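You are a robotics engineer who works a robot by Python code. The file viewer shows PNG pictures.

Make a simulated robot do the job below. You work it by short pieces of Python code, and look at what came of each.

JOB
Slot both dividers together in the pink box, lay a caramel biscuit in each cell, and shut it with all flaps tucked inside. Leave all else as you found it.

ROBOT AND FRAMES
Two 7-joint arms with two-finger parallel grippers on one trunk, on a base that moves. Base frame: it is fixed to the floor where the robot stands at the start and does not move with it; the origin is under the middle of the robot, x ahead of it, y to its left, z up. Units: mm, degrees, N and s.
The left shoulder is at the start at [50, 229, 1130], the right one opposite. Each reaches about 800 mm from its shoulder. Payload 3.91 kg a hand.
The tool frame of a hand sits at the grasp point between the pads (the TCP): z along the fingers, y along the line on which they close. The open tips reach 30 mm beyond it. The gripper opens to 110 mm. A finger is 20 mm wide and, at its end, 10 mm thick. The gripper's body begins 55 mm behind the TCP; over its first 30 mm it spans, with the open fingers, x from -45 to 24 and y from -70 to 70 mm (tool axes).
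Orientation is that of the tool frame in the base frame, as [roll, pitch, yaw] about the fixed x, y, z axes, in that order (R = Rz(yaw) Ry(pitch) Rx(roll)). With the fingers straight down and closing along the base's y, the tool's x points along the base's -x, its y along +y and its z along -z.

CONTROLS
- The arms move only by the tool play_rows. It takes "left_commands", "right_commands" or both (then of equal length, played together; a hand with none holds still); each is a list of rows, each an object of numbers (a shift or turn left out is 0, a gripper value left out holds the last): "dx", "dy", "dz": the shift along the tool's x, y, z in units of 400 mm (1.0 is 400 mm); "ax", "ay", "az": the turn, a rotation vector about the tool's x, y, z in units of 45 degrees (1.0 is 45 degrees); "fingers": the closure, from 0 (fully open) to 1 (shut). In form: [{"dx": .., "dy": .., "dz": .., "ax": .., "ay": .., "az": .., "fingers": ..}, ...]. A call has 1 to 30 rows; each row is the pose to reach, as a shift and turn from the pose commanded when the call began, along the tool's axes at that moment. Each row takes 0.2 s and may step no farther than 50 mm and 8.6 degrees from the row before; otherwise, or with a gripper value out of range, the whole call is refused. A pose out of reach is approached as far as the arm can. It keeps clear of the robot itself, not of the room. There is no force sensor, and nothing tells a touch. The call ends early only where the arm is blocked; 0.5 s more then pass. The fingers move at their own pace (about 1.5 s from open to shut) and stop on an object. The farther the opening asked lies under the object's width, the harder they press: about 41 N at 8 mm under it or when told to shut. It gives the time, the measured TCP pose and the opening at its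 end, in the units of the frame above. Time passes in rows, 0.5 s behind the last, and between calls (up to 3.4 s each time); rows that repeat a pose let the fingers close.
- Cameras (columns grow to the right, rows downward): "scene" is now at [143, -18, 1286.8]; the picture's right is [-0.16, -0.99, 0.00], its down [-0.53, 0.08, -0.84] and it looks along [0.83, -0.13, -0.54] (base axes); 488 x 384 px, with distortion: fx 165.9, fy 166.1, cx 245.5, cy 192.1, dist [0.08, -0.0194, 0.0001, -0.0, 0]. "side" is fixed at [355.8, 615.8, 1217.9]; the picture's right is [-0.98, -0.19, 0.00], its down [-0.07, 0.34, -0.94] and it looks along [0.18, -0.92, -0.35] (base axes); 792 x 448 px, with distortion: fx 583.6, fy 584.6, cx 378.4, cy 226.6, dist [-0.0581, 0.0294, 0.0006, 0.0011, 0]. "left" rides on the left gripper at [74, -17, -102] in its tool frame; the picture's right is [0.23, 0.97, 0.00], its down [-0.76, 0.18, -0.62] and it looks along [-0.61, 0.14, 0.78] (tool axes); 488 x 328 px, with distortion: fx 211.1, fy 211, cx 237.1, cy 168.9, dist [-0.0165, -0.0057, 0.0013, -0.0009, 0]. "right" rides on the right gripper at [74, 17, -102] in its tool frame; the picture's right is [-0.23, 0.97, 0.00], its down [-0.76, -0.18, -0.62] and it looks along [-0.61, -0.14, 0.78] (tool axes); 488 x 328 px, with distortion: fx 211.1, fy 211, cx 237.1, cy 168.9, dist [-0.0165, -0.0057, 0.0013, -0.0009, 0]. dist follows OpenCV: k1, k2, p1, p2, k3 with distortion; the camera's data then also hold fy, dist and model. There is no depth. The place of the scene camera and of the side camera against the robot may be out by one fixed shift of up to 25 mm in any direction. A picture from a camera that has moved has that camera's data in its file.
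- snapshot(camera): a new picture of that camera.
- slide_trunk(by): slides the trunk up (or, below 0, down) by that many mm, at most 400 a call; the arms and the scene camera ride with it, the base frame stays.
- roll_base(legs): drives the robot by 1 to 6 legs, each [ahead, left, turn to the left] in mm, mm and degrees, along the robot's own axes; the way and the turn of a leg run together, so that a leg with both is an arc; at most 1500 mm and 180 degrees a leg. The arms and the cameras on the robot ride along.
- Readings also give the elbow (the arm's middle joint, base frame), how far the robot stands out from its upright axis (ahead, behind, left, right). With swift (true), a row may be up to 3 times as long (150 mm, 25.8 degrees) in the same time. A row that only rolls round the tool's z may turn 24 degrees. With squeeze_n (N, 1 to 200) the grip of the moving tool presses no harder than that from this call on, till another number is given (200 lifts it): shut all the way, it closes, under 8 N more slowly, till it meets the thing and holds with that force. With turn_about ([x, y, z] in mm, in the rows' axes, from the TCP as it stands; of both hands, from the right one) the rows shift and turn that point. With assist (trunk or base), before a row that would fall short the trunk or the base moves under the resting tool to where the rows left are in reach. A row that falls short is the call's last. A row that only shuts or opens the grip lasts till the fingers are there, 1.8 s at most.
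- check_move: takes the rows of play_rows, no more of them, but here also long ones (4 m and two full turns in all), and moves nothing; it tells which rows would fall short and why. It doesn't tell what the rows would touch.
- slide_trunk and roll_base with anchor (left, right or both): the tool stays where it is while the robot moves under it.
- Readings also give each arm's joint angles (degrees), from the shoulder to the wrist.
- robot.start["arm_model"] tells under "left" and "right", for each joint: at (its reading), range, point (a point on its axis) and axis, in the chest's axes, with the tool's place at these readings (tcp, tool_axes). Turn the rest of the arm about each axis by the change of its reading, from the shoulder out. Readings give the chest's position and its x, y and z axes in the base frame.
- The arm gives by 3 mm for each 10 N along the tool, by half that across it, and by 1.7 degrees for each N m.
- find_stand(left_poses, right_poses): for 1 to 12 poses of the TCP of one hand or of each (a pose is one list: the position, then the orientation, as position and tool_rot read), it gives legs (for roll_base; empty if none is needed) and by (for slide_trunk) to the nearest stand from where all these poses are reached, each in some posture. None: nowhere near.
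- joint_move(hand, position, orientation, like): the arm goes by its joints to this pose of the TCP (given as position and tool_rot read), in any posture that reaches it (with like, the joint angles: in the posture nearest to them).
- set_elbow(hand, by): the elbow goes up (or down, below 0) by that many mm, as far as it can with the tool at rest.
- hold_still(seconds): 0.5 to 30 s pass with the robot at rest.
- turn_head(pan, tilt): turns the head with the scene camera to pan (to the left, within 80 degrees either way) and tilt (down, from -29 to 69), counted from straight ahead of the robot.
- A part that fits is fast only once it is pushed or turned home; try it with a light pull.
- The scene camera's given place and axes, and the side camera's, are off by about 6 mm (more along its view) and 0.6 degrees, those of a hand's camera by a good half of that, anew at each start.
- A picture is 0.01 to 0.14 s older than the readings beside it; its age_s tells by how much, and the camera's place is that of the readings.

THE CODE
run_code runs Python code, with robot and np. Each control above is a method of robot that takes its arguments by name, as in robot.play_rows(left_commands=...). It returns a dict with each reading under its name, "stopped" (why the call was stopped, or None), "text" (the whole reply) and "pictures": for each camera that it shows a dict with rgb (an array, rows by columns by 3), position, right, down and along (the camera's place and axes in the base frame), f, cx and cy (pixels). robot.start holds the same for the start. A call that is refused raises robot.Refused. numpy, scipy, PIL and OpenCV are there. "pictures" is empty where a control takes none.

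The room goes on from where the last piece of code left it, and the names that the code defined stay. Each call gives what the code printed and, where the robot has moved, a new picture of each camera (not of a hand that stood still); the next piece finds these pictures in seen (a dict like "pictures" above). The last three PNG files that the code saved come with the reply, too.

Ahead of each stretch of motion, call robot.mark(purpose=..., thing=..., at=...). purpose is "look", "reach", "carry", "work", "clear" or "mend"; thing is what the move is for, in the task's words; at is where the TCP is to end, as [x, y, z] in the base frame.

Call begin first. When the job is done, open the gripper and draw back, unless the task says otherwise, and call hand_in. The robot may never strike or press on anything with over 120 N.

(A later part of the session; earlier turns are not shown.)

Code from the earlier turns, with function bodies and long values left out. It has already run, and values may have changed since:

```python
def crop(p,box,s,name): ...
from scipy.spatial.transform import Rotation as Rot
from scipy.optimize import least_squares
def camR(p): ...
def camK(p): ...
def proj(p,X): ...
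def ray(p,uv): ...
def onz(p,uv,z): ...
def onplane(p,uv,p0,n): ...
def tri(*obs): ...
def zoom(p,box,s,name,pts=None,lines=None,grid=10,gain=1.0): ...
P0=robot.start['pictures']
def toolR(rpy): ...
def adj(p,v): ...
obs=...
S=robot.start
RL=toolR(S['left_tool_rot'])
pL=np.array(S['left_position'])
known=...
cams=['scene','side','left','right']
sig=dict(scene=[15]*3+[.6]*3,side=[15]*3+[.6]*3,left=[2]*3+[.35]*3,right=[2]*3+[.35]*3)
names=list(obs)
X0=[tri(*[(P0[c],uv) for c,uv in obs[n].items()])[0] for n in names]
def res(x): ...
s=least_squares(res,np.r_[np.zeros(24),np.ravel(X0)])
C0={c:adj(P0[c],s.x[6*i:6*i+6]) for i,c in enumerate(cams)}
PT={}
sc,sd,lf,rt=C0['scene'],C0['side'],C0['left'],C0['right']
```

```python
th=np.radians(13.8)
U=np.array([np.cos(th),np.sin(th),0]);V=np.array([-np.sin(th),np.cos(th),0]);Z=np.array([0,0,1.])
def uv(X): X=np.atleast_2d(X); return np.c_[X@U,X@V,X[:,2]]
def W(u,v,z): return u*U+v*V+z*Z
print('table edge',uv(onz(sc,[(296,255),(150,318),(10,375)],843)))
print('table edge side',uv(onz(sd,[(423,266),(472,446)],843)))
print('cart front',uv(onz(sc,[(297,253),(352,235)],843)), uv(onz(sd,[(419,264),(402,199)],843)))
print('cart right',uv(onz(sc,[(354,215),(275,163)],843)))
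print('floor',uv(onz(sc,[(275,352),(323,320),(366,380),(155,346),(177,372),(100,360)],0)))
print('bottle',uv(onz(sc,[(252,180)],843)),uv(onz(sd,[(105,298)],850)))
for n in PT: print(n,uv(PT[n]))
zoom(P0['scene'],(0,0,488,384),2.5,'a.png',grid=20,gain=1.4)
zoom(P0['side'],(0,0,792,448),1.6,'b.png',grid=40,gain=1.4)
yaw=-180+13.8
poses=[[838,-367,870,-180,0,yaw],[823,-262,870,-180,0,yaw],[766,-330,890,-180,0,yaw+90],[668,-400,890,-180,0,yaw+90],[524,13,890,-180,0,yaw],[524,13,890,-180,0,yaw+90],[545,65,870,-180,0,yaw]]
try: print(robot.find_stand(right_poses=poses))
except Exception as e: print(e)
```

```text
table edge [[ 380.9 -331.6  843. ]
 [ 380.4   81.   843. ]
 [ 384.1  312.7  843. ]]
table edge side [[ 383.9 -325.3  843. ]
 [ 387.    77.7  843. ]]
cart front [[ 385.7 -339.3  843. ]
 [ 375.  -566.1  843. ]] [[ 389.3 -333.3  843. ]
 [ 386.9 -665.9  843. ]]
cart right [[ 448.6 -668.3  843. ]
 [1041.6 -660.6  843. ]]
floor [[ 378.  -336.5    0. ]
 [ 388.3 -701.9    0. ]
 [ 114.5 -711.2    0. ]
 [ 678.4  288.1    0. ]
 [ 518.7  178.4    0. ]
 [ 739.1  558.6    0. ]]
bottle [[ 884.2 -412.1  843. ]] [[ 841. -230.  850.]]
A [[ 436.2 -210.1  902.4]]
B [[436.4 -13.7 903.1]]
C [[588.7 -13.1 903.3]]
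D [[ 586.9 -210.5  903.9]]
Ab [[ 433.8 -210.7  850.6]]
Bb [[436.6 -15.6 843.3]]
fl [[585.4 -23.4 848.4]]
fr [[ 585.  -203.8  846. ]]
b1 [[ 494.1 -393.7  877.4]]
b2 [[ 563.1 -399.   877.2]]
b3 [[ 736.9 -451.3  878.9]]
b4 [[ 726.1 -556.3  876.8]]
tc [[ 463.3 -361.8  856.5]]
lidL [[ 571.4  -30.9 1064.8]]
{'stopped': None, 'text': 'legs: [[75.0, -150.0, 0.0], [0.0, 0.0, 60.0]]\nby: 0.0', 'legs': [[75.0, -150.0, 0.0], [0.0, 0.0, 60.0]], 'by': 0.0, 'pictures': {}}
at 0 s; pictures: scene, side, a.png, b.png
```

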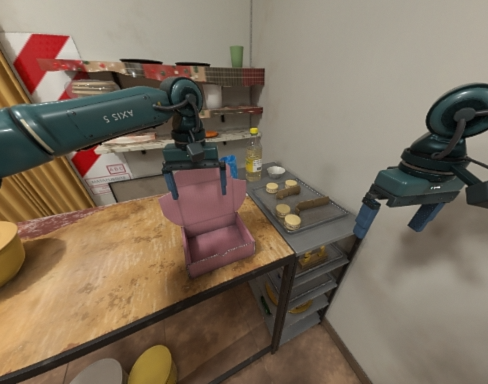

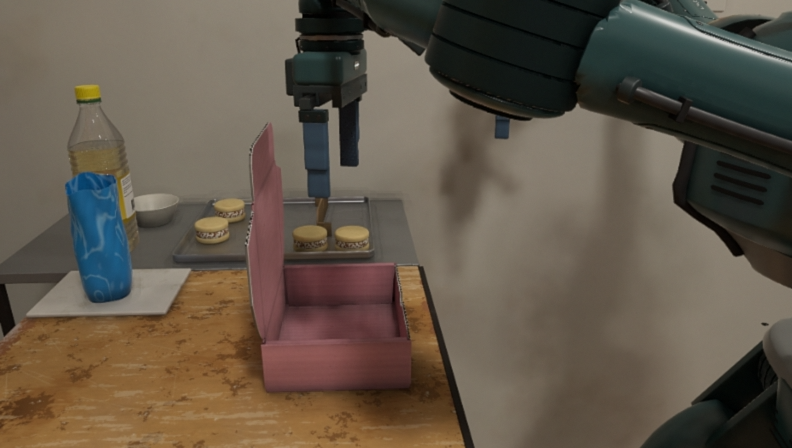

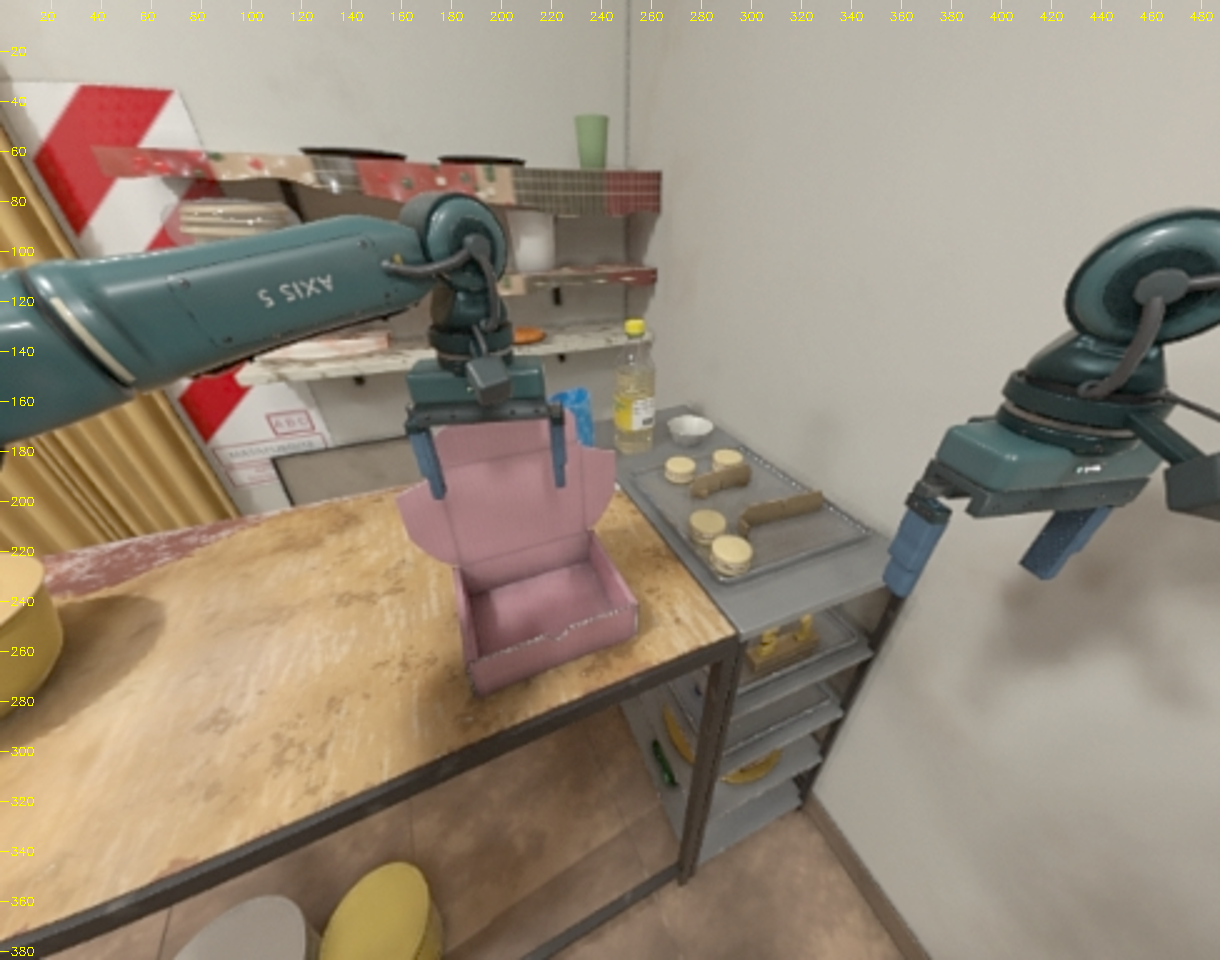

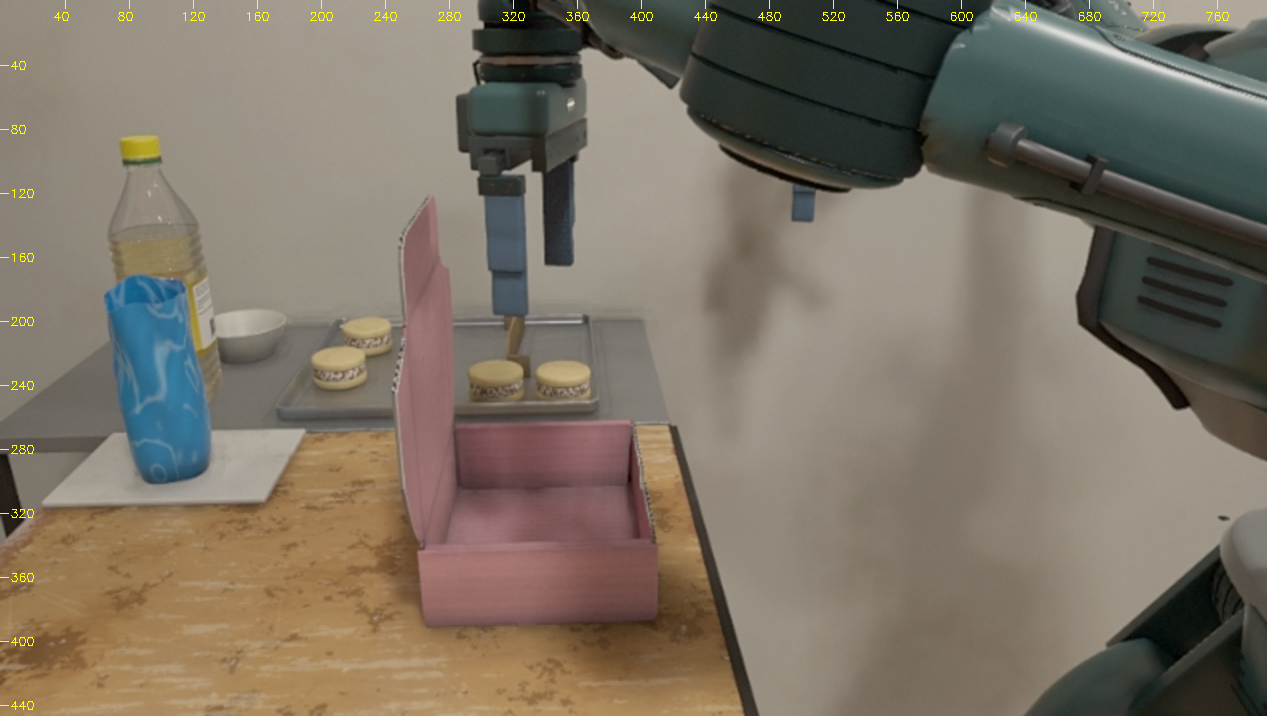

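```python
robot.mark(purpose='look',thing='pink box and the room before the table',at=[524,13,900])
r=robot.turn_head(pan=-12,tilt=56)
print(r['text'])
p=r['pictures']['scene']
zoom(p,(0,0,488,384),2.5,'a.png',grid=20,gain=1.4)
P1=r['pictures']
```

```text
time_s: 1.3
left_position: [514.8, 40.3, 1086.3]
left_tool_rot: [-180.0, 0.0, -180.0]
left_opening: 110.1
left_joint angles: [106.4, 13.4, -88.6, 70.4, -76.5, 100.1, -121.6]
left_elbow: [343.7, 281.0, 1220.0]
right_position: [340.5, -338.6, 1067.6]
right_tool_rot: [-180.0, 0.1, -180.0]
right_opening: 110.1
right_joint angles: [-9.5, 115.1, 22.8, 120.8, -62.7, 87.2, -142.8]
right_elbow: [93.9, -505.0, 1261.0]
trunk travel left (down, up): [-350.0, 153.0]
robot x, y, heading: [-1.6, -1.9, -0.3]
stands out: [561.0, 295.0, 343.0, 580.0]
chest position: [-0.6, 0.6, 1130.0]
chest axes: [[1.0, 0.0, 0.0], [0.0, 1.0, 0.0], [0.0, 0.0, 1.0]]
head pan, tilt: [-12.1, 55.9]
Traceback (most recent call last):
  File "code7", line 5, in <module>
    p=r['pictures']['scene']
      ~~~~~~~~~~~~~^^^^^^^^^
KeyError: 'scene'
at 1 s; pictures: scene, side
```

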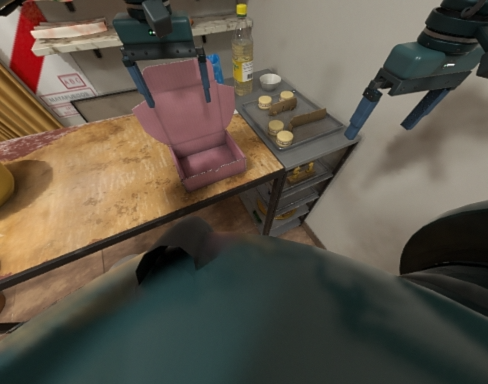

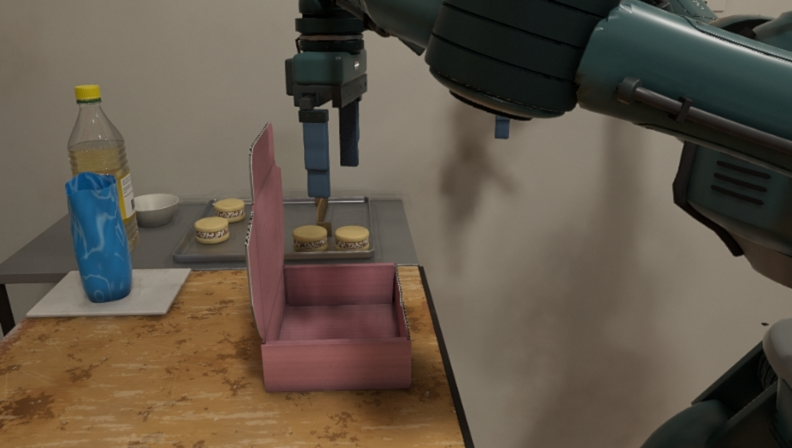

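```python
P1=dict(seen)
print({a:b for a,b in P1['scene'].items() if a!='rgb'})
for y in (0,60,120):
    print(y,onplane(sd,[(640,447),(692,400),(762,345),(673,185)],[0,y,0],[0,1,0]))
AM=robot.start['arm_model']
def fk(hand,q,full=False):
    m=AM[hand];R=np.eye(3);t=np.zeros(3);pts=[]
    for i in range(7):
        a=np.array(m['axis'][i]);a=a/np.linalg.norm(a);p=np.array(m['point'][i])
        pts.append(R@p+t)
        Ri=Rot.from_rotvec(a*np.radians(q[i]-m['at'][i])).as_matrix()
        t=R@(p-Ri@p)+t;R=R@Ri
    P=R@np.array(m['tcp'])+t;RR=R@np.array(m['tool_axes']).T
    return (P,RR,np.array(pts)) if full else (P,RR)
for q4 in (2,10,20,30,45):
    q=list(AM['right']['at']);q[3]=q4
    P_,R_,pts=fk('right',q,True);print(q4,np.linalg.norm(pts[5]-pts[1]))
```

```text
{'position': array([ 115.8,  -18.5, 1245.2]), 'right': array([-0.2, -1. ,  0. ]), 'down': array([-0.8,  0.2, -0.6]), 'along': array([ 0.5, -0.1, -0.8]), 'f': 165.9, 'cx': 245.5, 'cy': 192.1, 'fy': 166.1, 'dist': array([ 0.1, -0. ,  0. , -0. ,  0. ]), 'model': 'radial', 'age_s': 0.024}
0 [[ 155.6    0.   726.3]
 [ 109.7    0.   801.1]
 [  51.7    0.   880.9]
 [ 172.9    0.  1055.9]]
60 [[ 175.7   60.   775.4]
 [ 134.2   60.   842.9]
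 [  82.    60.   914.8]
 [ 191.2   60.  1072.5]]
120 [[ 195.7  120.   824.6]
 [ 158.8  120.   884.7]
 [ 112.3  120.   948.7]
 [ 209.5  120.  1089.2]]
2 610.6811296648373
10 611.2384514390874
20 607.749625468906
30 599.6367230454667
45 578.941927711912
at 1 s; pictures: none, as the robot has not moved
```

```python
from scipy.spatial.transform import Slerp
from scipy.interpolate import PchipInterpolator
ST=dict(r)   # last readings
def pose(h,s=None):
    s=s or ST
    return np.array(s[h+'_position'],float),toolR(s[h+'_tool_rot'])
def rpy(R): return Rot.from_matrix(R).as_euler('xyz',degrees=True)
def Rz(a): return Rot.from_euler('z',a,degrees=True).as_matrix()
def Raxis(ax,a): ax=np.array(ax,float); return Rot.from_rotvec(ax/np.linalg.norm(ax)*np.radians(a)).as_matrix()
def down(yaw,tilt=0):
    # fingers down, tool x (camera side) toward world yaw; tilt>0 leans the wrist toward the camera side
    return toolR([180,0,yaw])@Raxis([0,1,0],-tilt)
def dense(start,wps,blend=25.):
    # start=(p,R,f), wps=list of (p,R,f or None[,speed]) -> dense smooth path
    Ps=[start[0]];Rs=[start[1]];Fs=[start[2]];Sp=[]
    for w in wps:
        Ps.append(np.array(w[0],float));Rs.append(w[1] if w[1] is not None else Rs[-1]);Fs.append(w[2] if len(w)>2 and w[2] is not None else Fs[-1]);Sp.append(w[3] if len(w)>3 else 200.)
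    T=[0.]
    for i in range(len(wps)):
        d=np.linalg.norm(Ps[i+1]-Ps[i]);a=np.degrees(Rot.from_matrix(Rs[i].T@Rs[i+1]).magnitude())
        T.append(T[-1]+max(d/Sp[i],a/38.,abs(Fs[i+1]-Fs[i])*1.3,0.02))
    return np.array(T),np.array(Ps),Rs,np.array(Fs)
def sample(path,n=None,sm=0.45):
    T,Ps,Rs,Fs=path
    tot=T[-1]+sm
    if n is None: n=int(np.ceil(tot/0.2))
    out=[];sl=Slerp(T,Rot.from_matrix(np.array(Rs)))
    for k in range(1,n+1):
        t=tot*k/n
        tt=np.clip(np.linspace(t-sm,t,15),0,T[-1])
        p=np.array([np.interp(tt,T,Ps[:,j]).mean() for j in range(3)])
        out.append((p,sl(tt).mean().as_matrix(),float(np.interp(tt,T,Fs).mean())))
    return out
FING={'left':0.,'right':0.}
def op(mm): return float(np.clip(1-mm/110.,0,1))
def torows(h,seq,ref=None):
    p0,R0=ref or pose(h);rows=[]
    for p,R,f in seq:
        d=R0.T@(p-p0)/400;a=Rot.from_matrix(R0.T@R).as_rotvec()/np.radians(45)
        rows.append(dict(dx=float(d[0]),dy=float(d[1]),dz=float(d[2]),ax=float(a[0]),ay=float(a[1]),az=float(a[2]),fingers=float(np.clip(f,0,1))))
    return rows
def plan(left=None,right=None,sm=0.45):
    paths={h:dense((*pose(h),FING[h]),w) for h,w in (('left',left),('right',right)) if w}
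    n=max(int(np.ceil((p[0][-1]+sm)/0.2)) for p in paths.values())
    return {h:sample(p,n,sm) for h,p in paths.items()}
def check(seqs):
    return robot.check_move(**{h+'_commands':torows(h,s) for h,s in seqs.items()})['text']
def show(r):
    s=f"t {r.get('time_s')} stopped {r['stopped']}"
    for h in ('left','right'):
        if h+'_position' in r:
            s+=f"\n {h} uvz {uv(np.array(r[h+'_position']))[0]} rot {r[h+'_tool_rot']} open {r[h+'_opening']} q {r[h+'_joint angles']} elbow {uv(np.array(r[h+'_elbow']))[0]}"
    s+=f"\n chest {r.get('chest position')} base {r.get('robot x, y, heading')} out {r.get('stands out')}"
    print(s)
def play(seqs,**kw):
    global ST
    r=robot.play_rows(**{h+'_commands':torows(h,s) for h,s in seqs.items()},**kw)
    ST={**ST,**r}
    for h,s in seqs.items(): FING[h]=s[-1][2]
    show(r)
    if r['stopped']: print(r['text'])
    return r
def ik(h,p,R,q0,base=None,z=1130):
    # base=(xy,heading)
    xy,hd=base if base else (np.array(ST['chest position'][:2]),ST['robot x, y, heading'][2])
    Rb=Rz(hd);pb=np.r_[xy[:2],z]
    pl=Rb.T@(p-pb);Rl=Rb.T@R
    lo,hi=np.array(AM[h]['range']).T
    def f(q):
        P_,R_=fk(h,q)
        return np.r_[P_-pl,200*Rot.from_matrix(R_.T@Rl).as_rotvec(),0.01*(q-q0)]
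    s=least_squares(f,np.clip(q0,lo+1,hi-1),bounds=(lo,hi))
    P_,R_,pts=fk(h,s.x,True)
    return s.x,np.linalg.norm(s.fun[:6]),pts@Rb.T+pb
B1=(W(50,-140,0)[:2],13.8)
q=np.array(ST['right_joint angles'])
for name,p,R in [('preD1',W(553,-548,1010),down(103.8)),('D1',W(553,-548,897),down(103.8)),('box',W(512,-112,897),down(103.8)),('D2',W(665,-503,897),down(103.8,10)),('box2',W(512,-112,897),down(193.8,10)),('b1',W(494,-394,885),down(170)),('b4',W(726,-556,885),down(170,20)),('b3',W(737,-451,885),down(170,20)),('cell',W(548,-66,885),down(193.8,20))]:
    q,e,pts=ik('right',p,R,q,B1);print(name,q,round(e,1),uv(pts[3]))
sq=plan(left=[([350,300,1086],down(180),None)],right=[([503,-408,1020],down(90),op(50))])
print(len(sq['left']),check(sq))
```

```text
preD1 [-41.4 137.4  20.   80.3 -48.6  69.6 -81.8] 0.0 [[ 268.  -574.  1292.1]]
D1 [-54.9 137.   19.6  81.3 -51.4  55.3 -80.3] 0.0 [[ 300.3 -575.4 1247.5]]
box [-66.  147.   58.8 113.7 -79.5  45.9 -16.3] 127.6 [[ 350.3 -523.5 1230.1]]
D2 [-66.  147.   33.   66.9 -61.5  58.6 -71.6] 37.0 [[ 349.8 -528.7 1222.8]]
box2 [-66.  147.   58.7 116.7 -91.7  44.6 -98.4] 121.6 [[ 350.3 -523.5 1230. ]]
b1 [ -66.   132.4   47.8  106.1  -80.    63.2 -106.1] 0.0 [[ 306.3 -588.  1207.3]]
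b4 [ -66.   147.    22.2   63.3  -54.6   34.5 -144.1] 45.5 [[ 348.8 -531.5 1220.5]]
b3 [ -66.   147.    34.1   73.3  -74.2   37.  -123.7] 65.2 [[ 349.9 -528.4 1223.1]]
cell [ -66.   147.    57.3  116.8 -104.4   38.   -92.3] 164.9 [[ 350.4 -523.7 1229.6]]
15 every row is in reach
at 1 s; pictures: scene, side
```

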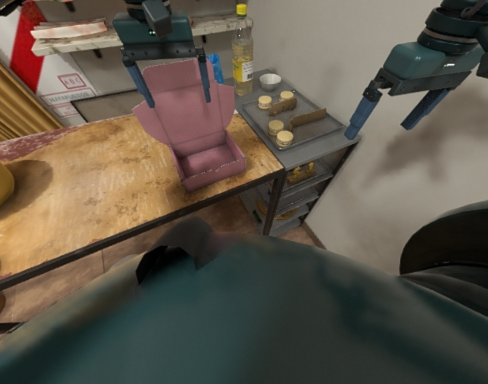

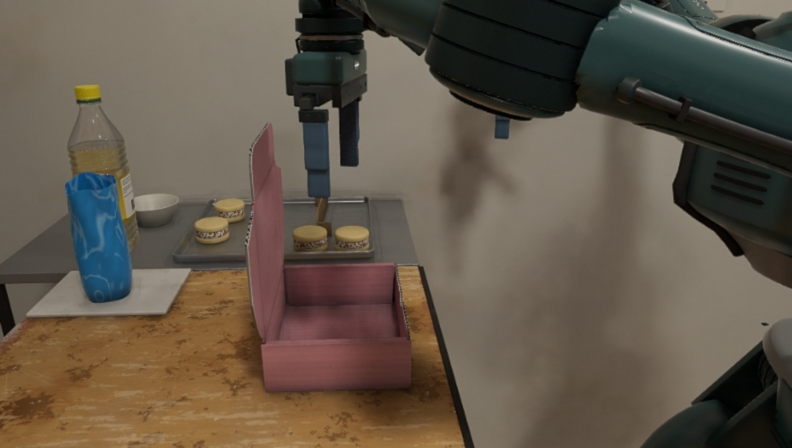

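```python
q0=np.array(ST['right_joint angles'])
for seed in ([95,30,-85,80,-80,80,-80],[70,30,-60,80,-70,80,-80]):
  q=np.array(seed,float)
  for name,p,R in [('preD1',W(553,-548,1010),down(103.8)),('D1',W(553,-548,897),down(103.8)),('boxup',W(500,-112,1000),down(103.8)),('box',W(512,-112,897),down(103.8)),('D2',W(665,-503,897),down(103.8,10)),('box2',W(512,-112,897),down(193.8,10)),('b1',W(494,-394,885),down(170)),('b4',W(726,-556,885),down(170,20)),('b3',W(737,-451,885),down(170,20)),('cell',W(548,-66,885),down(193.8,20))]:
    qq,e,pts=ik('right',p,R,q,B1);print(name,qq,round(e,1),uv(pts[3]))
  q1,e,pts=ik('right',np.array([503,-408,1020.]),down(90),q,(np.zeros(2),0))
  print('q1',q1)
  for t in np.linspace(0,1,7):
    P_,R_,pts=fk('right',q0+(q1-q0)*t,True)
    print(round(t,2),uv(P_+[0,0,1130]),R_[:,2].round(2),'elbow',uv(pts[3]+[0,0,1130]),'wrist',uv(pts[5]+[0,0,1130]))
sq=plan(right=[([503,-408,1020],down(90),op(50)),([460,-100,1000],down(90))])
print(len(sq['right']),check({'right':sq['right'][:30]}))
```

```text
preD1 [ 99.5  60.7 -91.1  80.3 -86.6  97.9 -70.2] 0.0 [[ 266.8 -629.7 1157.5]]
D1 [ 88.3  61.3 -95.4  81.3 -89.8  83.1 -70. ] 0.0 [[ 266.4 -631.3 1123.1]]
boxup [101.9   8.8 -94.3  84.3 -78.1  88.8 -15.1] 0.0 [[ 403.1 -396.6 1192.2]]
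box [ 89.7   7.9 -97.5  81.7 -89.2  82.5 -16.2] 0.0 [[ 409.8 -392.1 1125.8]]
D2 [ 89.1  32.8 -99.5  46.8 -93.4  84.7 -75.3] 0.0 [[ 371.1 -520.5 1122.4]]
box2 [  91.8    9.3 -100.3   89.8  -98.3   78.4  -97.9] 0.0 [[ 409.1 -399.8 1135.9]]
b1 [  88.2   55.3  -97.8  106.1  -93.6   81.4 -105. ] 0.0 [[ 292.7 -612.5 1121.1]]
b4 [  85.5   33.3  -96.9   36.   -94.3   63.7 -150.8] 0.0 [[ 369.  -522.6 1106.3]]
b3 [  86.9   25.8  -99.8   41.9  -97.4   65.5 -136.3] 0.0 [[ 387.1 -486.3 1110.9]]
cell [  91.6   -0.1 -104.2   80.1 -106.4   73.5  -95.1] 0.0 [[ 410.  -349.1 1133.4]]
q1 [100.5  60.4 -90.7  79.8 -86.4  99.2 -70.4]
0.0 [[ 250.2 -410.4 1068.4]] [ 0.  0. -1.] elbow [[ -32.4 -513.6 1263.6]] wrist [[ 250.  -410.3 1258.4]]
0.17 [[ 242.8 -474.7 1063.2]] [ 0.1  0.1 -1. ] elbow [[ -70.8 -524.9 1218.7]] wrist [[ 225.9 -489.8 1251.9]]
0.33 [[ 245.4 -512.3 1036.7]] [ 0.1  0.2 -1. ] elbow [[ -77.1 -534.5 1167.2]] wrist [[ 218.4 -545.5 1221.8]]
0.5 [[ 268.8 -523.7 1004.6]] [ 0.1  0.3 -1. ] elbow [[ -52.4 -541.5 1125.5]] wrist [[ 240.5 -571.7 1186.3]]
0.67 [[ 308.7 -518.   984.3]] [ 0.   0.3 -1. ] elbow [[  -5.8 -544.1 1107. ]] wrist [[ 287.9 -569.4 1166. ]]
0.83 [[ 353.3 -510.3  987.1]] [ 0.   0.2 -1. ] elbow [[  48.5 -540.  1118.9]] wrist [[ 344.2 -546.7 1173.3]]
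1.0 [[ 391.2 -516.2 1020. ]] [-0.  0. -1.] elbow [[  94.8 -526.6 1160.8]] wrist [[ 391.2 -516.2 1210. ]]
preD1 [ 83.9  59.2 -67.8  80.3 -96.2 106.1 -70.5] 0.0 [[ 274.3 -626.  1118.8]]
D1 [ 71.7  60.3 -71.   81.3 -99.3  91.5 -70.6] 0.0 [[ 263.5 -628.9 1082.6]]
boxup [ 90.8   8.2 -80.1  84.3 -90.2 100.  -13.9] 0.0 [[ 409.6 -394.  1137.9]]
box [  79.     8.   -83.4   81.7 -101.5   93.4  -17.3] 0.0 [[ 404.5 -392.5 1073.2]]
D2 [  83.3   33.   -84.7   46.8 -104.9   89.7  -76.1] 0.0 [[ 369.2 -521.2 1100.1]]
box2 [  83.    10.1  -89.8   89.8 -106.8   87.2  -99.9] 0.0 [[ 406.4 -403.6 1092.2]]
b1 [  70.6   54.7  -75.4  106.1 -101.    91.7 -106.3] 0.0 [[ 285.7 -610.7 1069.8]]
b4 [  81.7   33.4  -84.9   36.  -103.9   66.9 -151.4] 0.0 [[ 367.4 -522.8 1092.8]]
b3 [  82.7   26.1  -87.9   41.9 -107.1   69.3 -137.2] 0.0 [[ 385.  -487.3 1094.1]]
cell [  84.     1.2  -94.7   80.  -115.    80.9  -98. ] 0.0 [[ 408.5 -355.5 1095.7]]
q1 [ 85.1  58.9 -67.6  79.8 -95.9 107.4 -70.5]
0.0 [[ 250.2 -410.4 1068.4]] [ 0.  0. -1.] elbow [[ -32.4 -513.6 1263.6]] wrist [[ 250.  -410.3 1258.4]]
0.17 [[ 245.2 -476.2 1068.1]] [ 0.1  0.1 -1. ] elbow [[ -67.1 -525.9 1218.3]] wrist [[ 228.3 -485.1 1257.2]]
0.33 [[ 246.  -519.5 1047.2]] [ 0.1  0.1 -1. ] elbow [[ -73.4 -535.4 1167. ]] wrist [[ 219.7 -540.6 1234.2]]
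0.5 [[ 264.3 -538.6 1018.1]] [ 0.1  0.2 -1. ] elbow [[ -51.5 -541.6 1122.5]] wrist [[ 236.7 -571.2 1203.2]]
0.67 [[ 300.5 -537.9  996.6]] [ 0.1  0.2 -1. ] elbow [[  -7.4 -543.2 1096.2]] wrist [[ 279.1 -575.  1181.7]]
0.83 [[ 346.2 -526.9  994.9]] [ 0.   0.1 -1. ] elbow [[  48.4 -538.2 1095.6]] wrist [[ 335.8 -554.5 1182.6]]
1.0 [[ 391.2 -516.2 1020. ]] [ 0.  0. -1.] elbow [[ 103.7 -524.9 1122.4]] wrist [[ 391.2 -516.2 1210. ]]
22 right hand would fall short: row 21, 22 (row 21: joint 1, 2 at its end (1 is at the shoulder); short by 25.0 mm and 0.0 degrees; another posture of the arm reaches the last pose; with assist the robot looks for a place from which the rows are in reach)
at 1 s; pictures: scene, side
```

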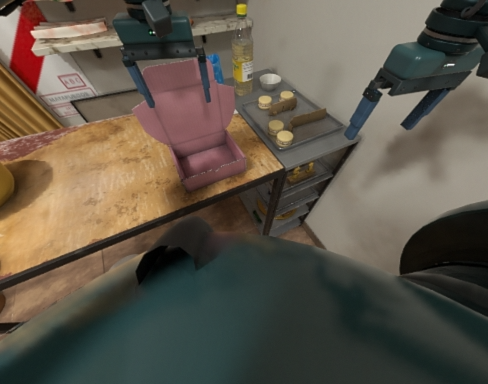

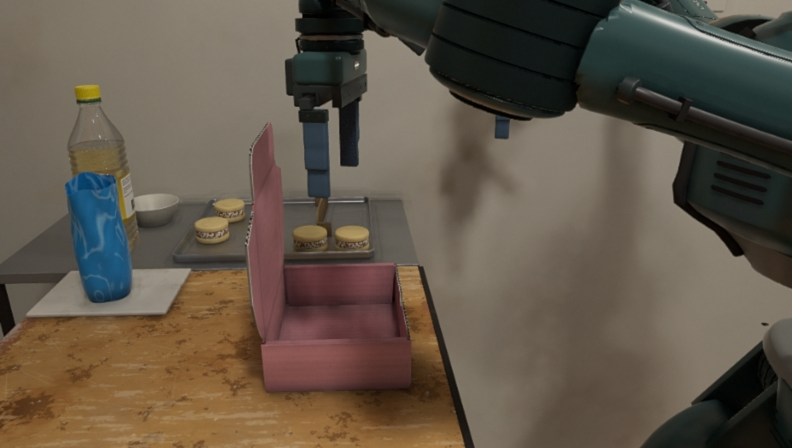

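```python
def mark(purpose,thing,at): robot.mark(purpose=purpose,thing=thing,at=[float(round(x,1)) for x in at])
mark('clear','pink box',[370,290,1086])
r=play(plan(left=[([370,290,1086],down(180),None)]))
mark('reach','long divider',[498,-390,1020])
r=robot.joint_move(hand='right',position=[498,-390,1020],orientation=[180,0,90],like=[102,58,-93,82,-85,98,-68])
ST={**ST,**r};show(r)
```

```text
t 3.7 stopped None
 left uvz [ 430.3  190.5 1084.4] rot [-179.9, 0.1, -180.0] open 110.1 q [108.5, 65.9, -83.2, 115.8, -72.3, 107.6, -126.9] elbow [ 301.3  447.1 1179.9]
 right uvz [ 249.9 -410.  1067.6] rot [-180.0, 0.1, -180.0] open 110.1 q [-9.6, 115.1, 22.7, 120.8, -62.7, 87.2, -142.7] elbow [ -29.3 -512.8 1261. ]
 chest [-0.6, 0.5, 1130.1] base [-1.6, -1.9, -0.3] out [420.0, 295.0, 568.0, 580.0]
t 7.7 stopped None
 left uvz [ 430.5  190.6 1084.2] rot [-180.0, 0.1, -180.0] open 110.1 q [110.3, 65.7, -84.9, 115.5, -71.7, 107.3, -127.1] elbow [ 300.5  444.6 1179.2]
 right uvz [ 389.7 -497.3 1019.8] rot [179.9, 0.2, 89.7] open 110.1 q [100.0, 60.2, -89.3, 83.2, -86.3, 99.9, -66.5] elbow [  96.9 -530.5 1158.6]
 chest [0.7, 0.0, 1126.4] base [-1.6, -1.9, -0.3] out [568.0, 295.0, 567.0, 546.0]
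at 8 s; pictures: scene, right, left, side
```

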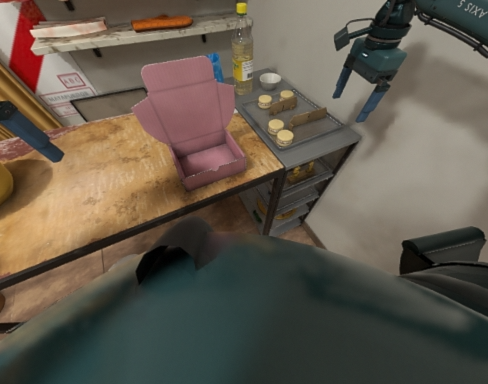

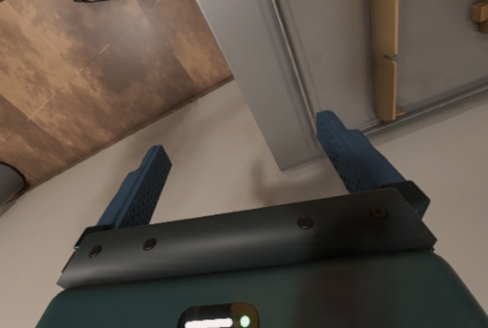

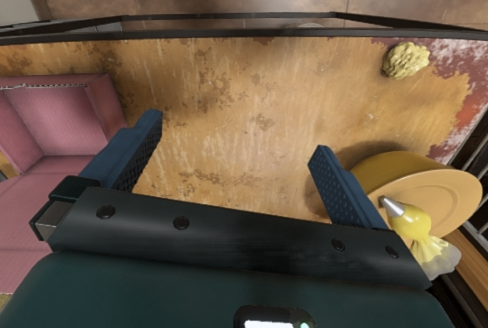

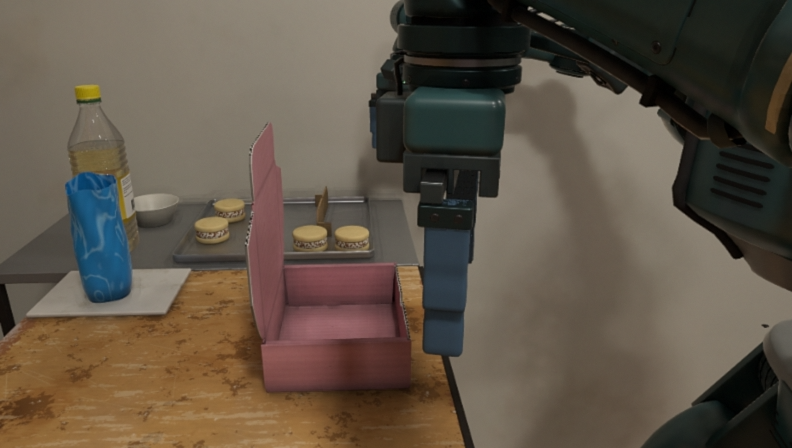

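```python
P2=dict(seen)
rt2=P2['right'];lf2=P2['left']
print('baseboard',uv(onz(rt2,[(30,187),(130,133),(230,76)],0)))
for z in (0,100,200,300): print('left-edge thing',z,uv(onz(rt2,[(25,180),(0,163),(15,200)],z)),uv(onz(rt2,[(100,2),(75,2)],z)))
print('rail',uv(onz(lf2,[(130,17),(330,15)],60)),'edge',uv(onz(lf2,[(100,31),(400,28)],843)))
zoom(rt2,(0,0,488,328),2.5,'a.png',grid=20,gain=1.4)
zoom(P2['scene'],(120,45,260,200),7,'b.png',gain=1.2)
zoom(rt2,(340,0,488,150),7,'c.png',gain=1.3)
```

```text
baseboard [[-1432.4  -675.8     0. ]
 [ -428.8  -687.3     0. ]
 [  259.8  -675.8     0. ]]
left-edge thing 0 [[-1396.   -616.2     0. ]
 [-1399.8  -439.6     0. ]
 [-1688.6  -704.3     0. ]] [[ -85.2 -156.2    0. ]
 [-179.7 -104.2    0. ]]
left-edge thing 100 [[-1233.7  -599.4   100. ]
 [-1237.1  -438.6   100. ]
 [-1500.2  -679.7   100. ]] [[ -39.6 -180.5  100. ]
 [-125.8 -133.   100. ]]
left-edge thing 200 [[-1071.3  -582.7   200. ]
 [-1074.4  -437.6   200. ]
 [-1311.8  -655.1   200. ]] [[   5.9 -204.7  200. ]
 [ -71.8 -161.9  200. ]]
left-edge thing 300 [[ -909.   -565.9   300. ]
 [ -911.8  -436.6   300. ]
 [-1123.4  -630.5   300. ]] [[  51.4 -229.   300. ]
 [ -17.9 -190.8  300. ]]
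rail [[ 396.3 -280.8   60. ]
 [ 398.2  595.    60. ]] edge [[382.3  -0.2 843. ]
 [381.6 416.2 843. ]]
at 8 s; pictures: a.png, b.png, c.png
```

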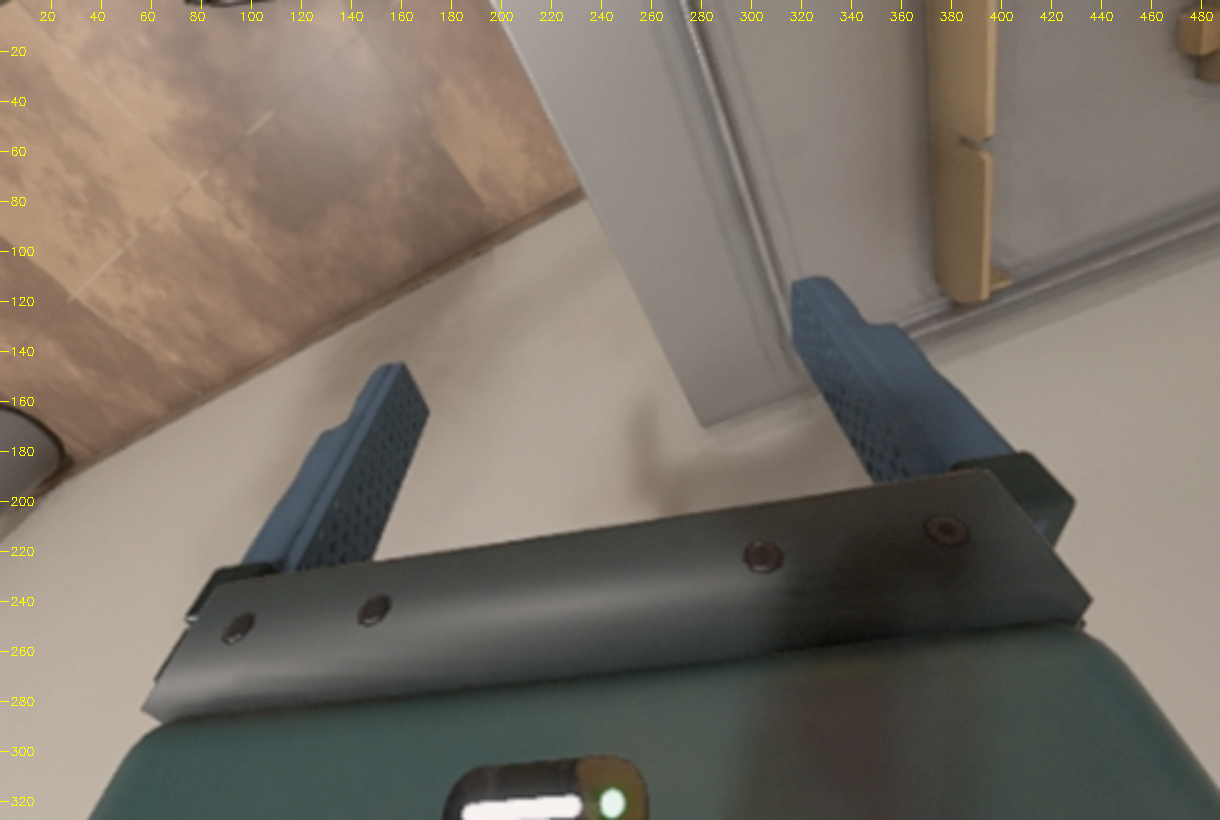

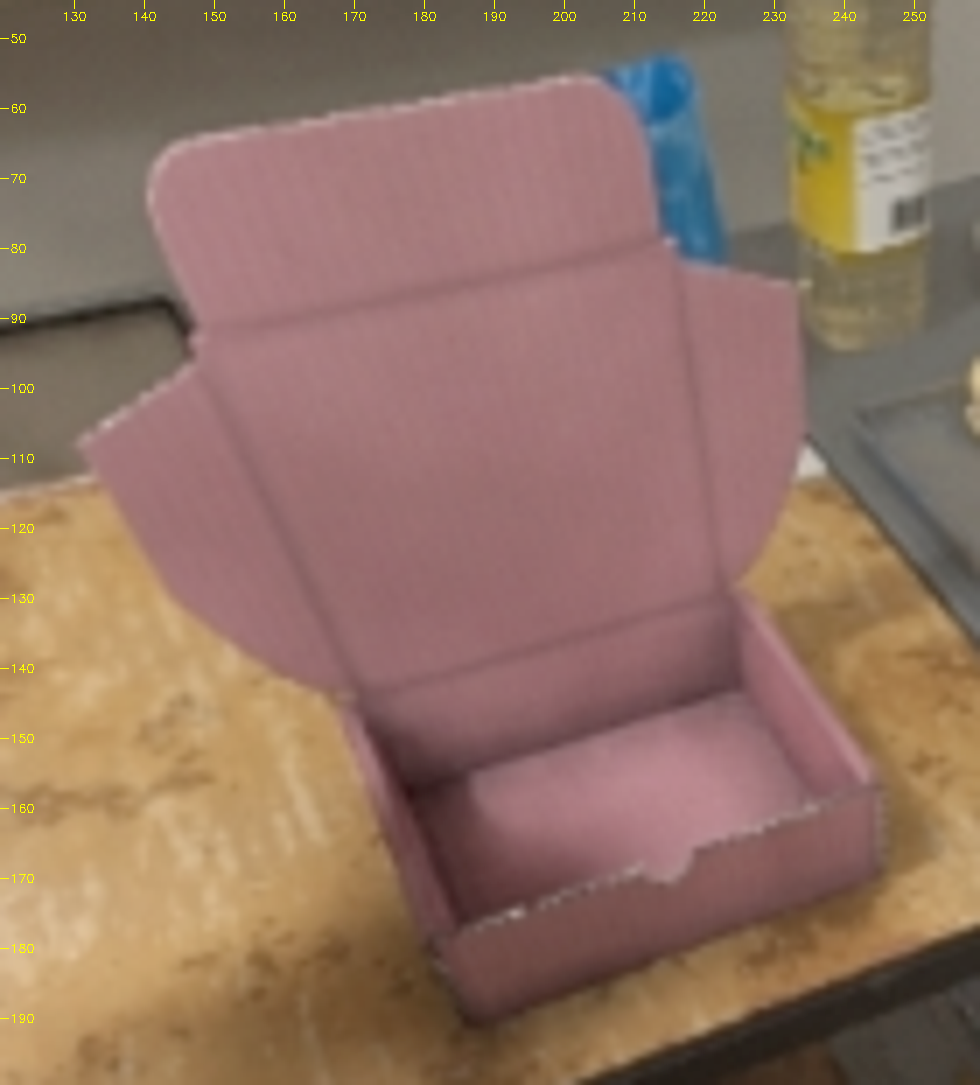

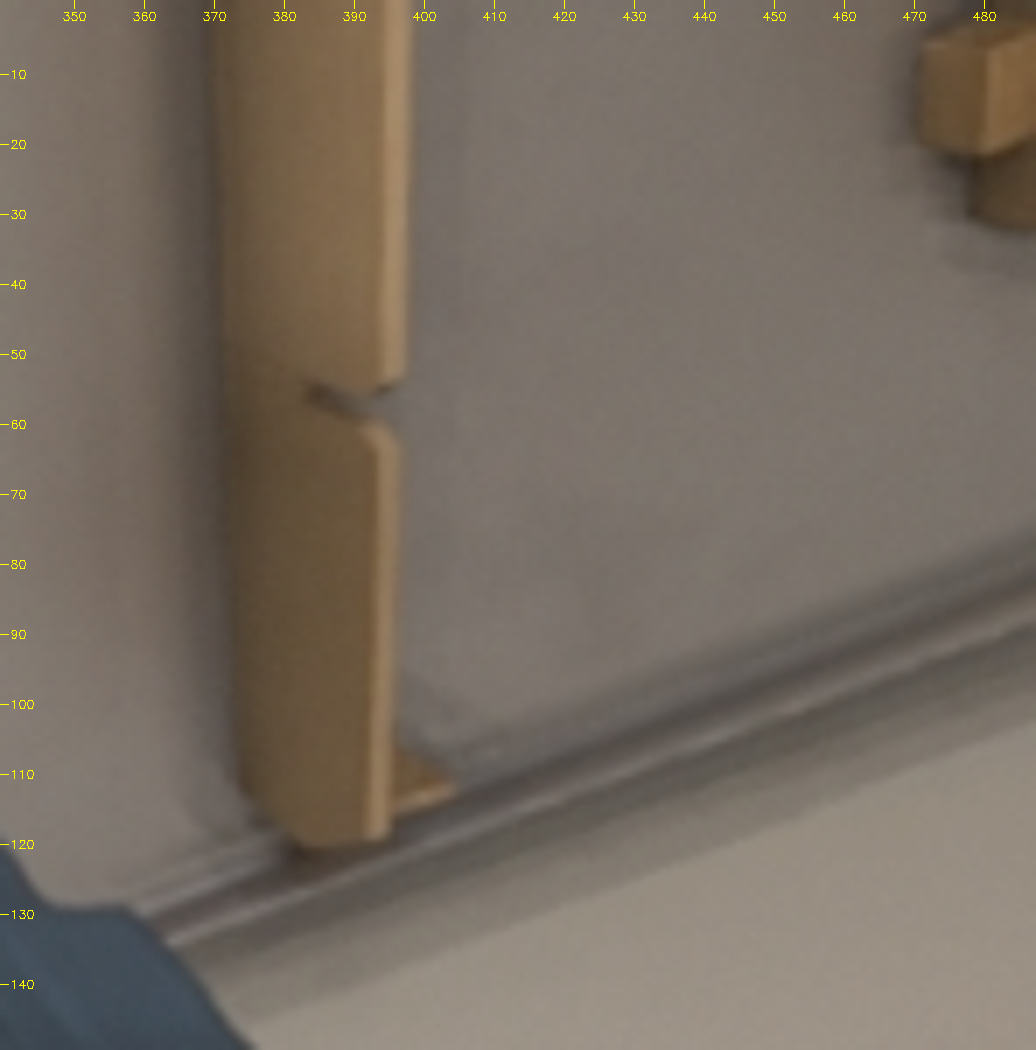

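```python
mark('reach','long divider',W(568,-460,1020))
r=robot.roll_base(legs=[[78,-61,13.8]])
ST={**ST,**r};show(r);print(r['text'])
```

```text
t 9.3 stopped None
 left uvz [ 443.4  219.5 1085.3] rot [179.9, 0.0, -166.1] open 110.1 q [110.2, 65.8, -84.9, 115.5, -71.7, 107.3, -127.1] elbow [ 257.9  433.7 1176.2]
 right uvz [ 570.4 -458.4 1020. ] rot [180.0, 0.1, 103.9] open 110.1 q [99.9, 60.3, -89.2, 83.3, -86.3, 99.9, -66.6] elbow [ 290.9 -555.4 1157.6]
 chest [87.1, -47.4, 1127.7] base [83.6, -47.0, 13.9] out [568.0, 295.0, 567.0, 547.0]
time_s: 9.3
left_position: [378.3, 318.9, 1085.3]
left_tool_rot: [179.9, 0.0, -166.1]
left_opening: 110.1
left_joint angles: [110.2, 65.8, -84.9, 115.5, -71.7, 107.3, -127.1]
left_elbow: [147.0, 482.7, 1176.2]
right_position: [663.3, -309.1, 1020.0]
right_tool_rot: [180.0, 0.1, 103.9]
right_opening: 110.1
right_joint angles: [99.9, 60.3, -89.2, 83.3, -86.3, 99.9, -66.6]
right_elbow: [415.0, -470.0, 1157.6]
trunk travel left (down, up): [-347.0, 156.0]
robot x, y, heading: [83.6, -47.0, 13.9]
stands out: [568.0, 295.0, 567.0, 547.0]
chest position: [87.1, -47.4, 1127.7]
chest axes: [[0.9706, 0.2406, -0.0003], [-0.2406, 0.9706, 0.0], [0.0003, 0.0, 1.0]]
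head pan, tilt: [-12.1, 55.9]
at 9 s; pictures: scene, right, left, side
```

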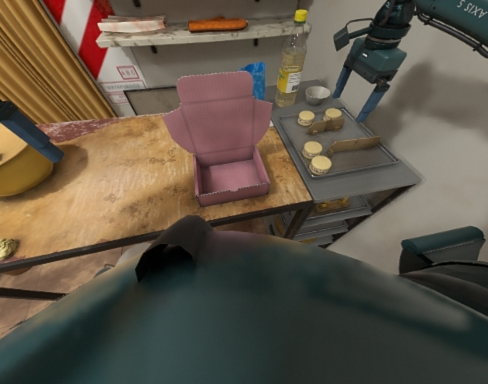

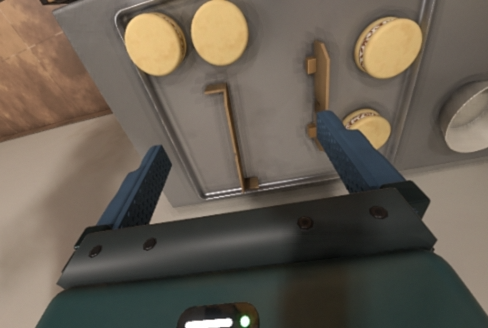

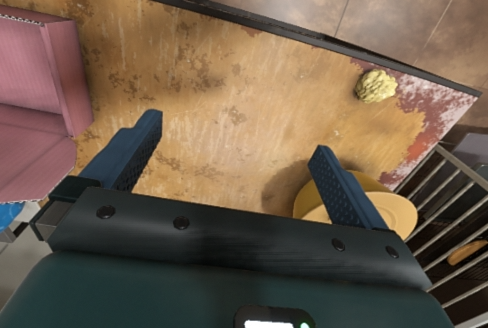

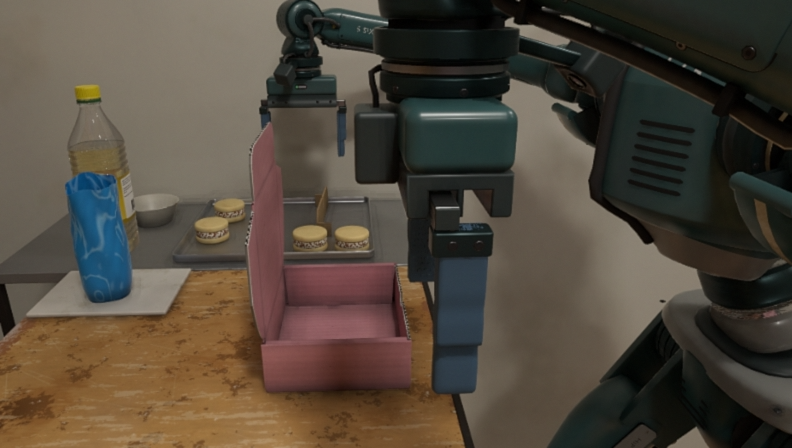

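```python
P3=dict(seen)
rt3=P3['right']
zoom(rt3,(190,70,280,200),9,'a.png',gain=1.3)
zoom(rt3,(290,5,430,160),7,'b.png',gain=1.3)
zoom(rt3,(105,0,265,100),7,'c.png',gain=1.2)
```

```text
at 9 s; pictures: a.png, b.png, c.png
```

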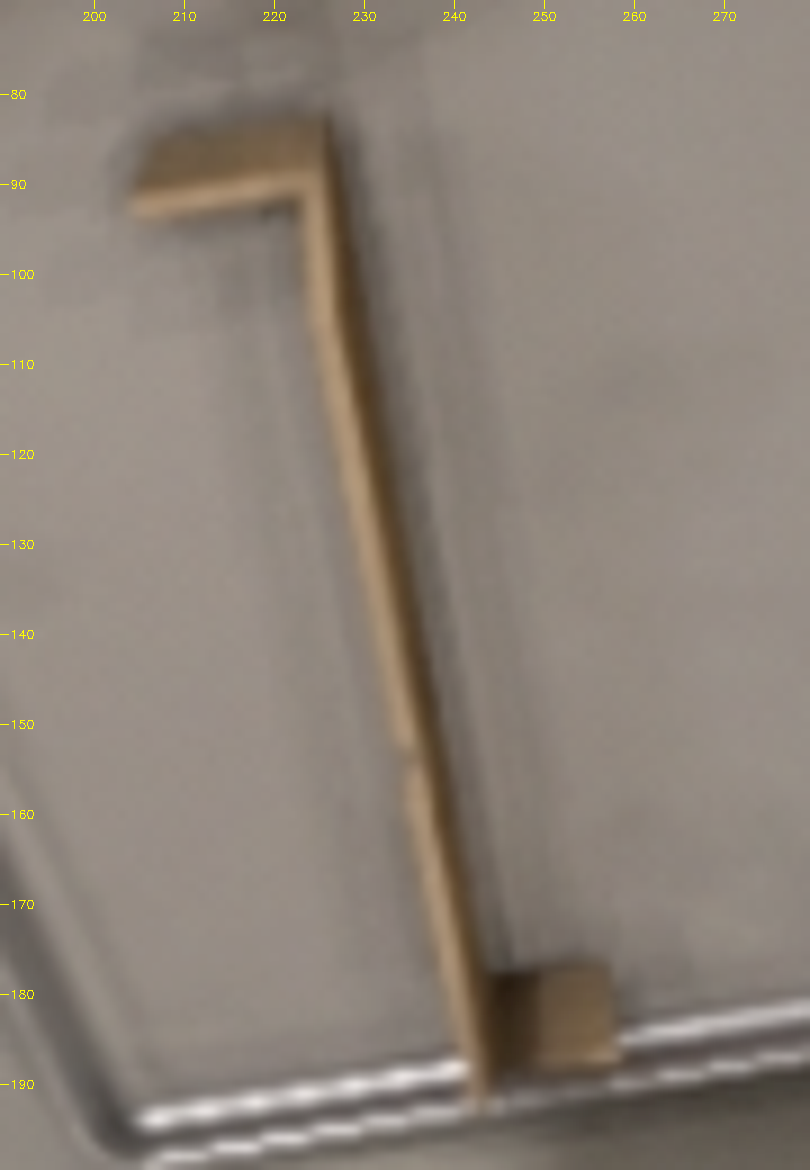

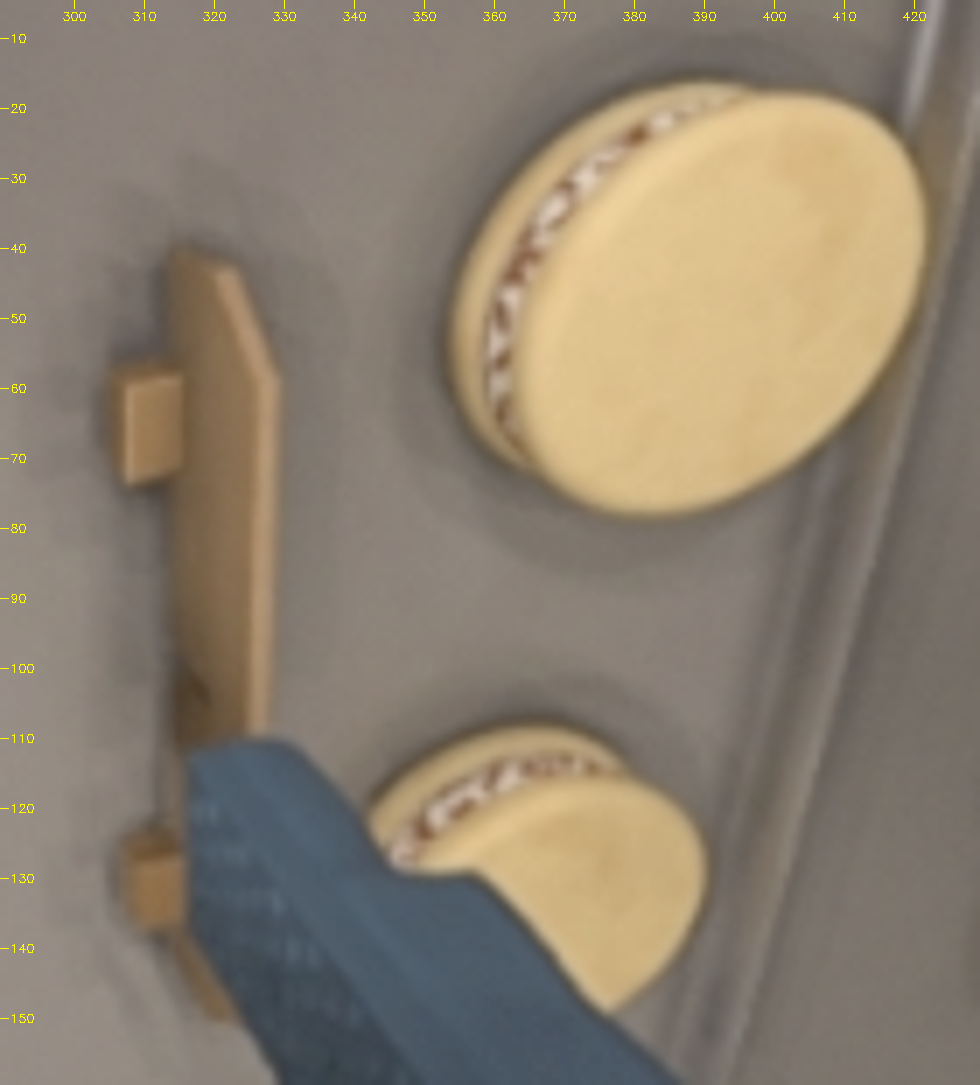

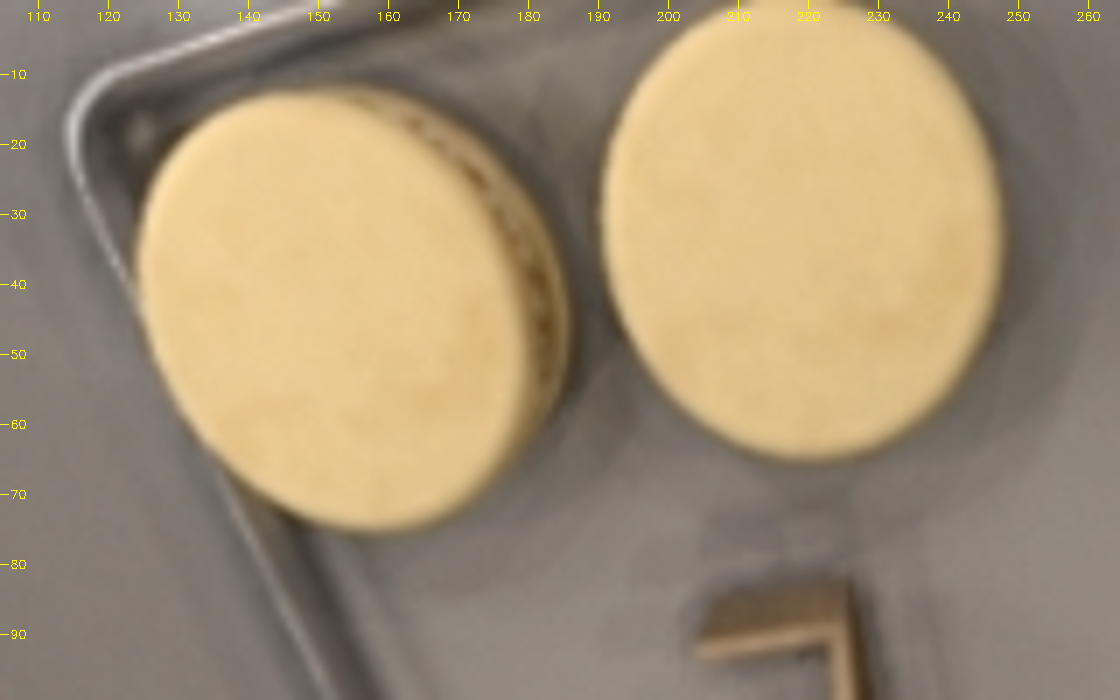

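```python
def intool(p,s,h):
    P_,R_=pose(h,s); q=dict(p); q['position']=R_.T@(p['position']-P_)
    q['right'],q['down'],q['along']=camR(p)@R_
    return q
np.set_printoptions(precision=3)
for p,s in ((P0['right'],robot.start),(rt3,ST)):
    q=intool(p,s,'right');print(q['position'],camR(q).ravel())
for p,s in ((P0['left'],robot.start),(P3['left'],ST)):
    q=intool(p,s,'left');print(q['position'],camR(q).ravel())
np.set_printoptions(precision=1)
qR=intool(rt3,ST,'right')
def fingerlines(w):
    L=[]
    for s in(-1,1):
        y=s*w/2
        L.append([[10,y,-40],[10,y,30],[-10,y,30],[-10,y,-40]]);L.append([[10,y,30],[10,y+s*10,30],[10,y+s*10,10]])
    return L
qq=intool(P2['right'],{'right_position':[0,0,0],'right_tool_rot':[0,0,0]},'right');qq.update({k:qR[k] for k in('position','right','down','along')})
zoom(qq,(110,135,190,235),10,'a.png',lines=fingerlines(110),gain=1.4)
zoom(qq,(305,100,385,200),10,'b.png',lines=fingerlines(110),gain=1.4)
```

```text
[  73.221   17.8   -102.728] [-0.228  0.974  0.001 -0.764 -0.178 -0.621 -0.604 -0.143  0.784]
[  76.649   17.159 -102.534] [-0.226  0.974 -0.002 -0.761 -0.178 -0.624 -0.608 -0.14   0.781]
[  74.9  -17.1 -100.3] [ 0.228  0.974  0.001 -0.762  0.179 -0.622 -0.606  0.141  0.783]
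[  72.528  -16.077 -100.828] [ 0.229  0.973  0.001 -0.762  0.18  -0.623 -0.606  0.142  0.783]
at 9 s; pictures: a.png, b.png
```

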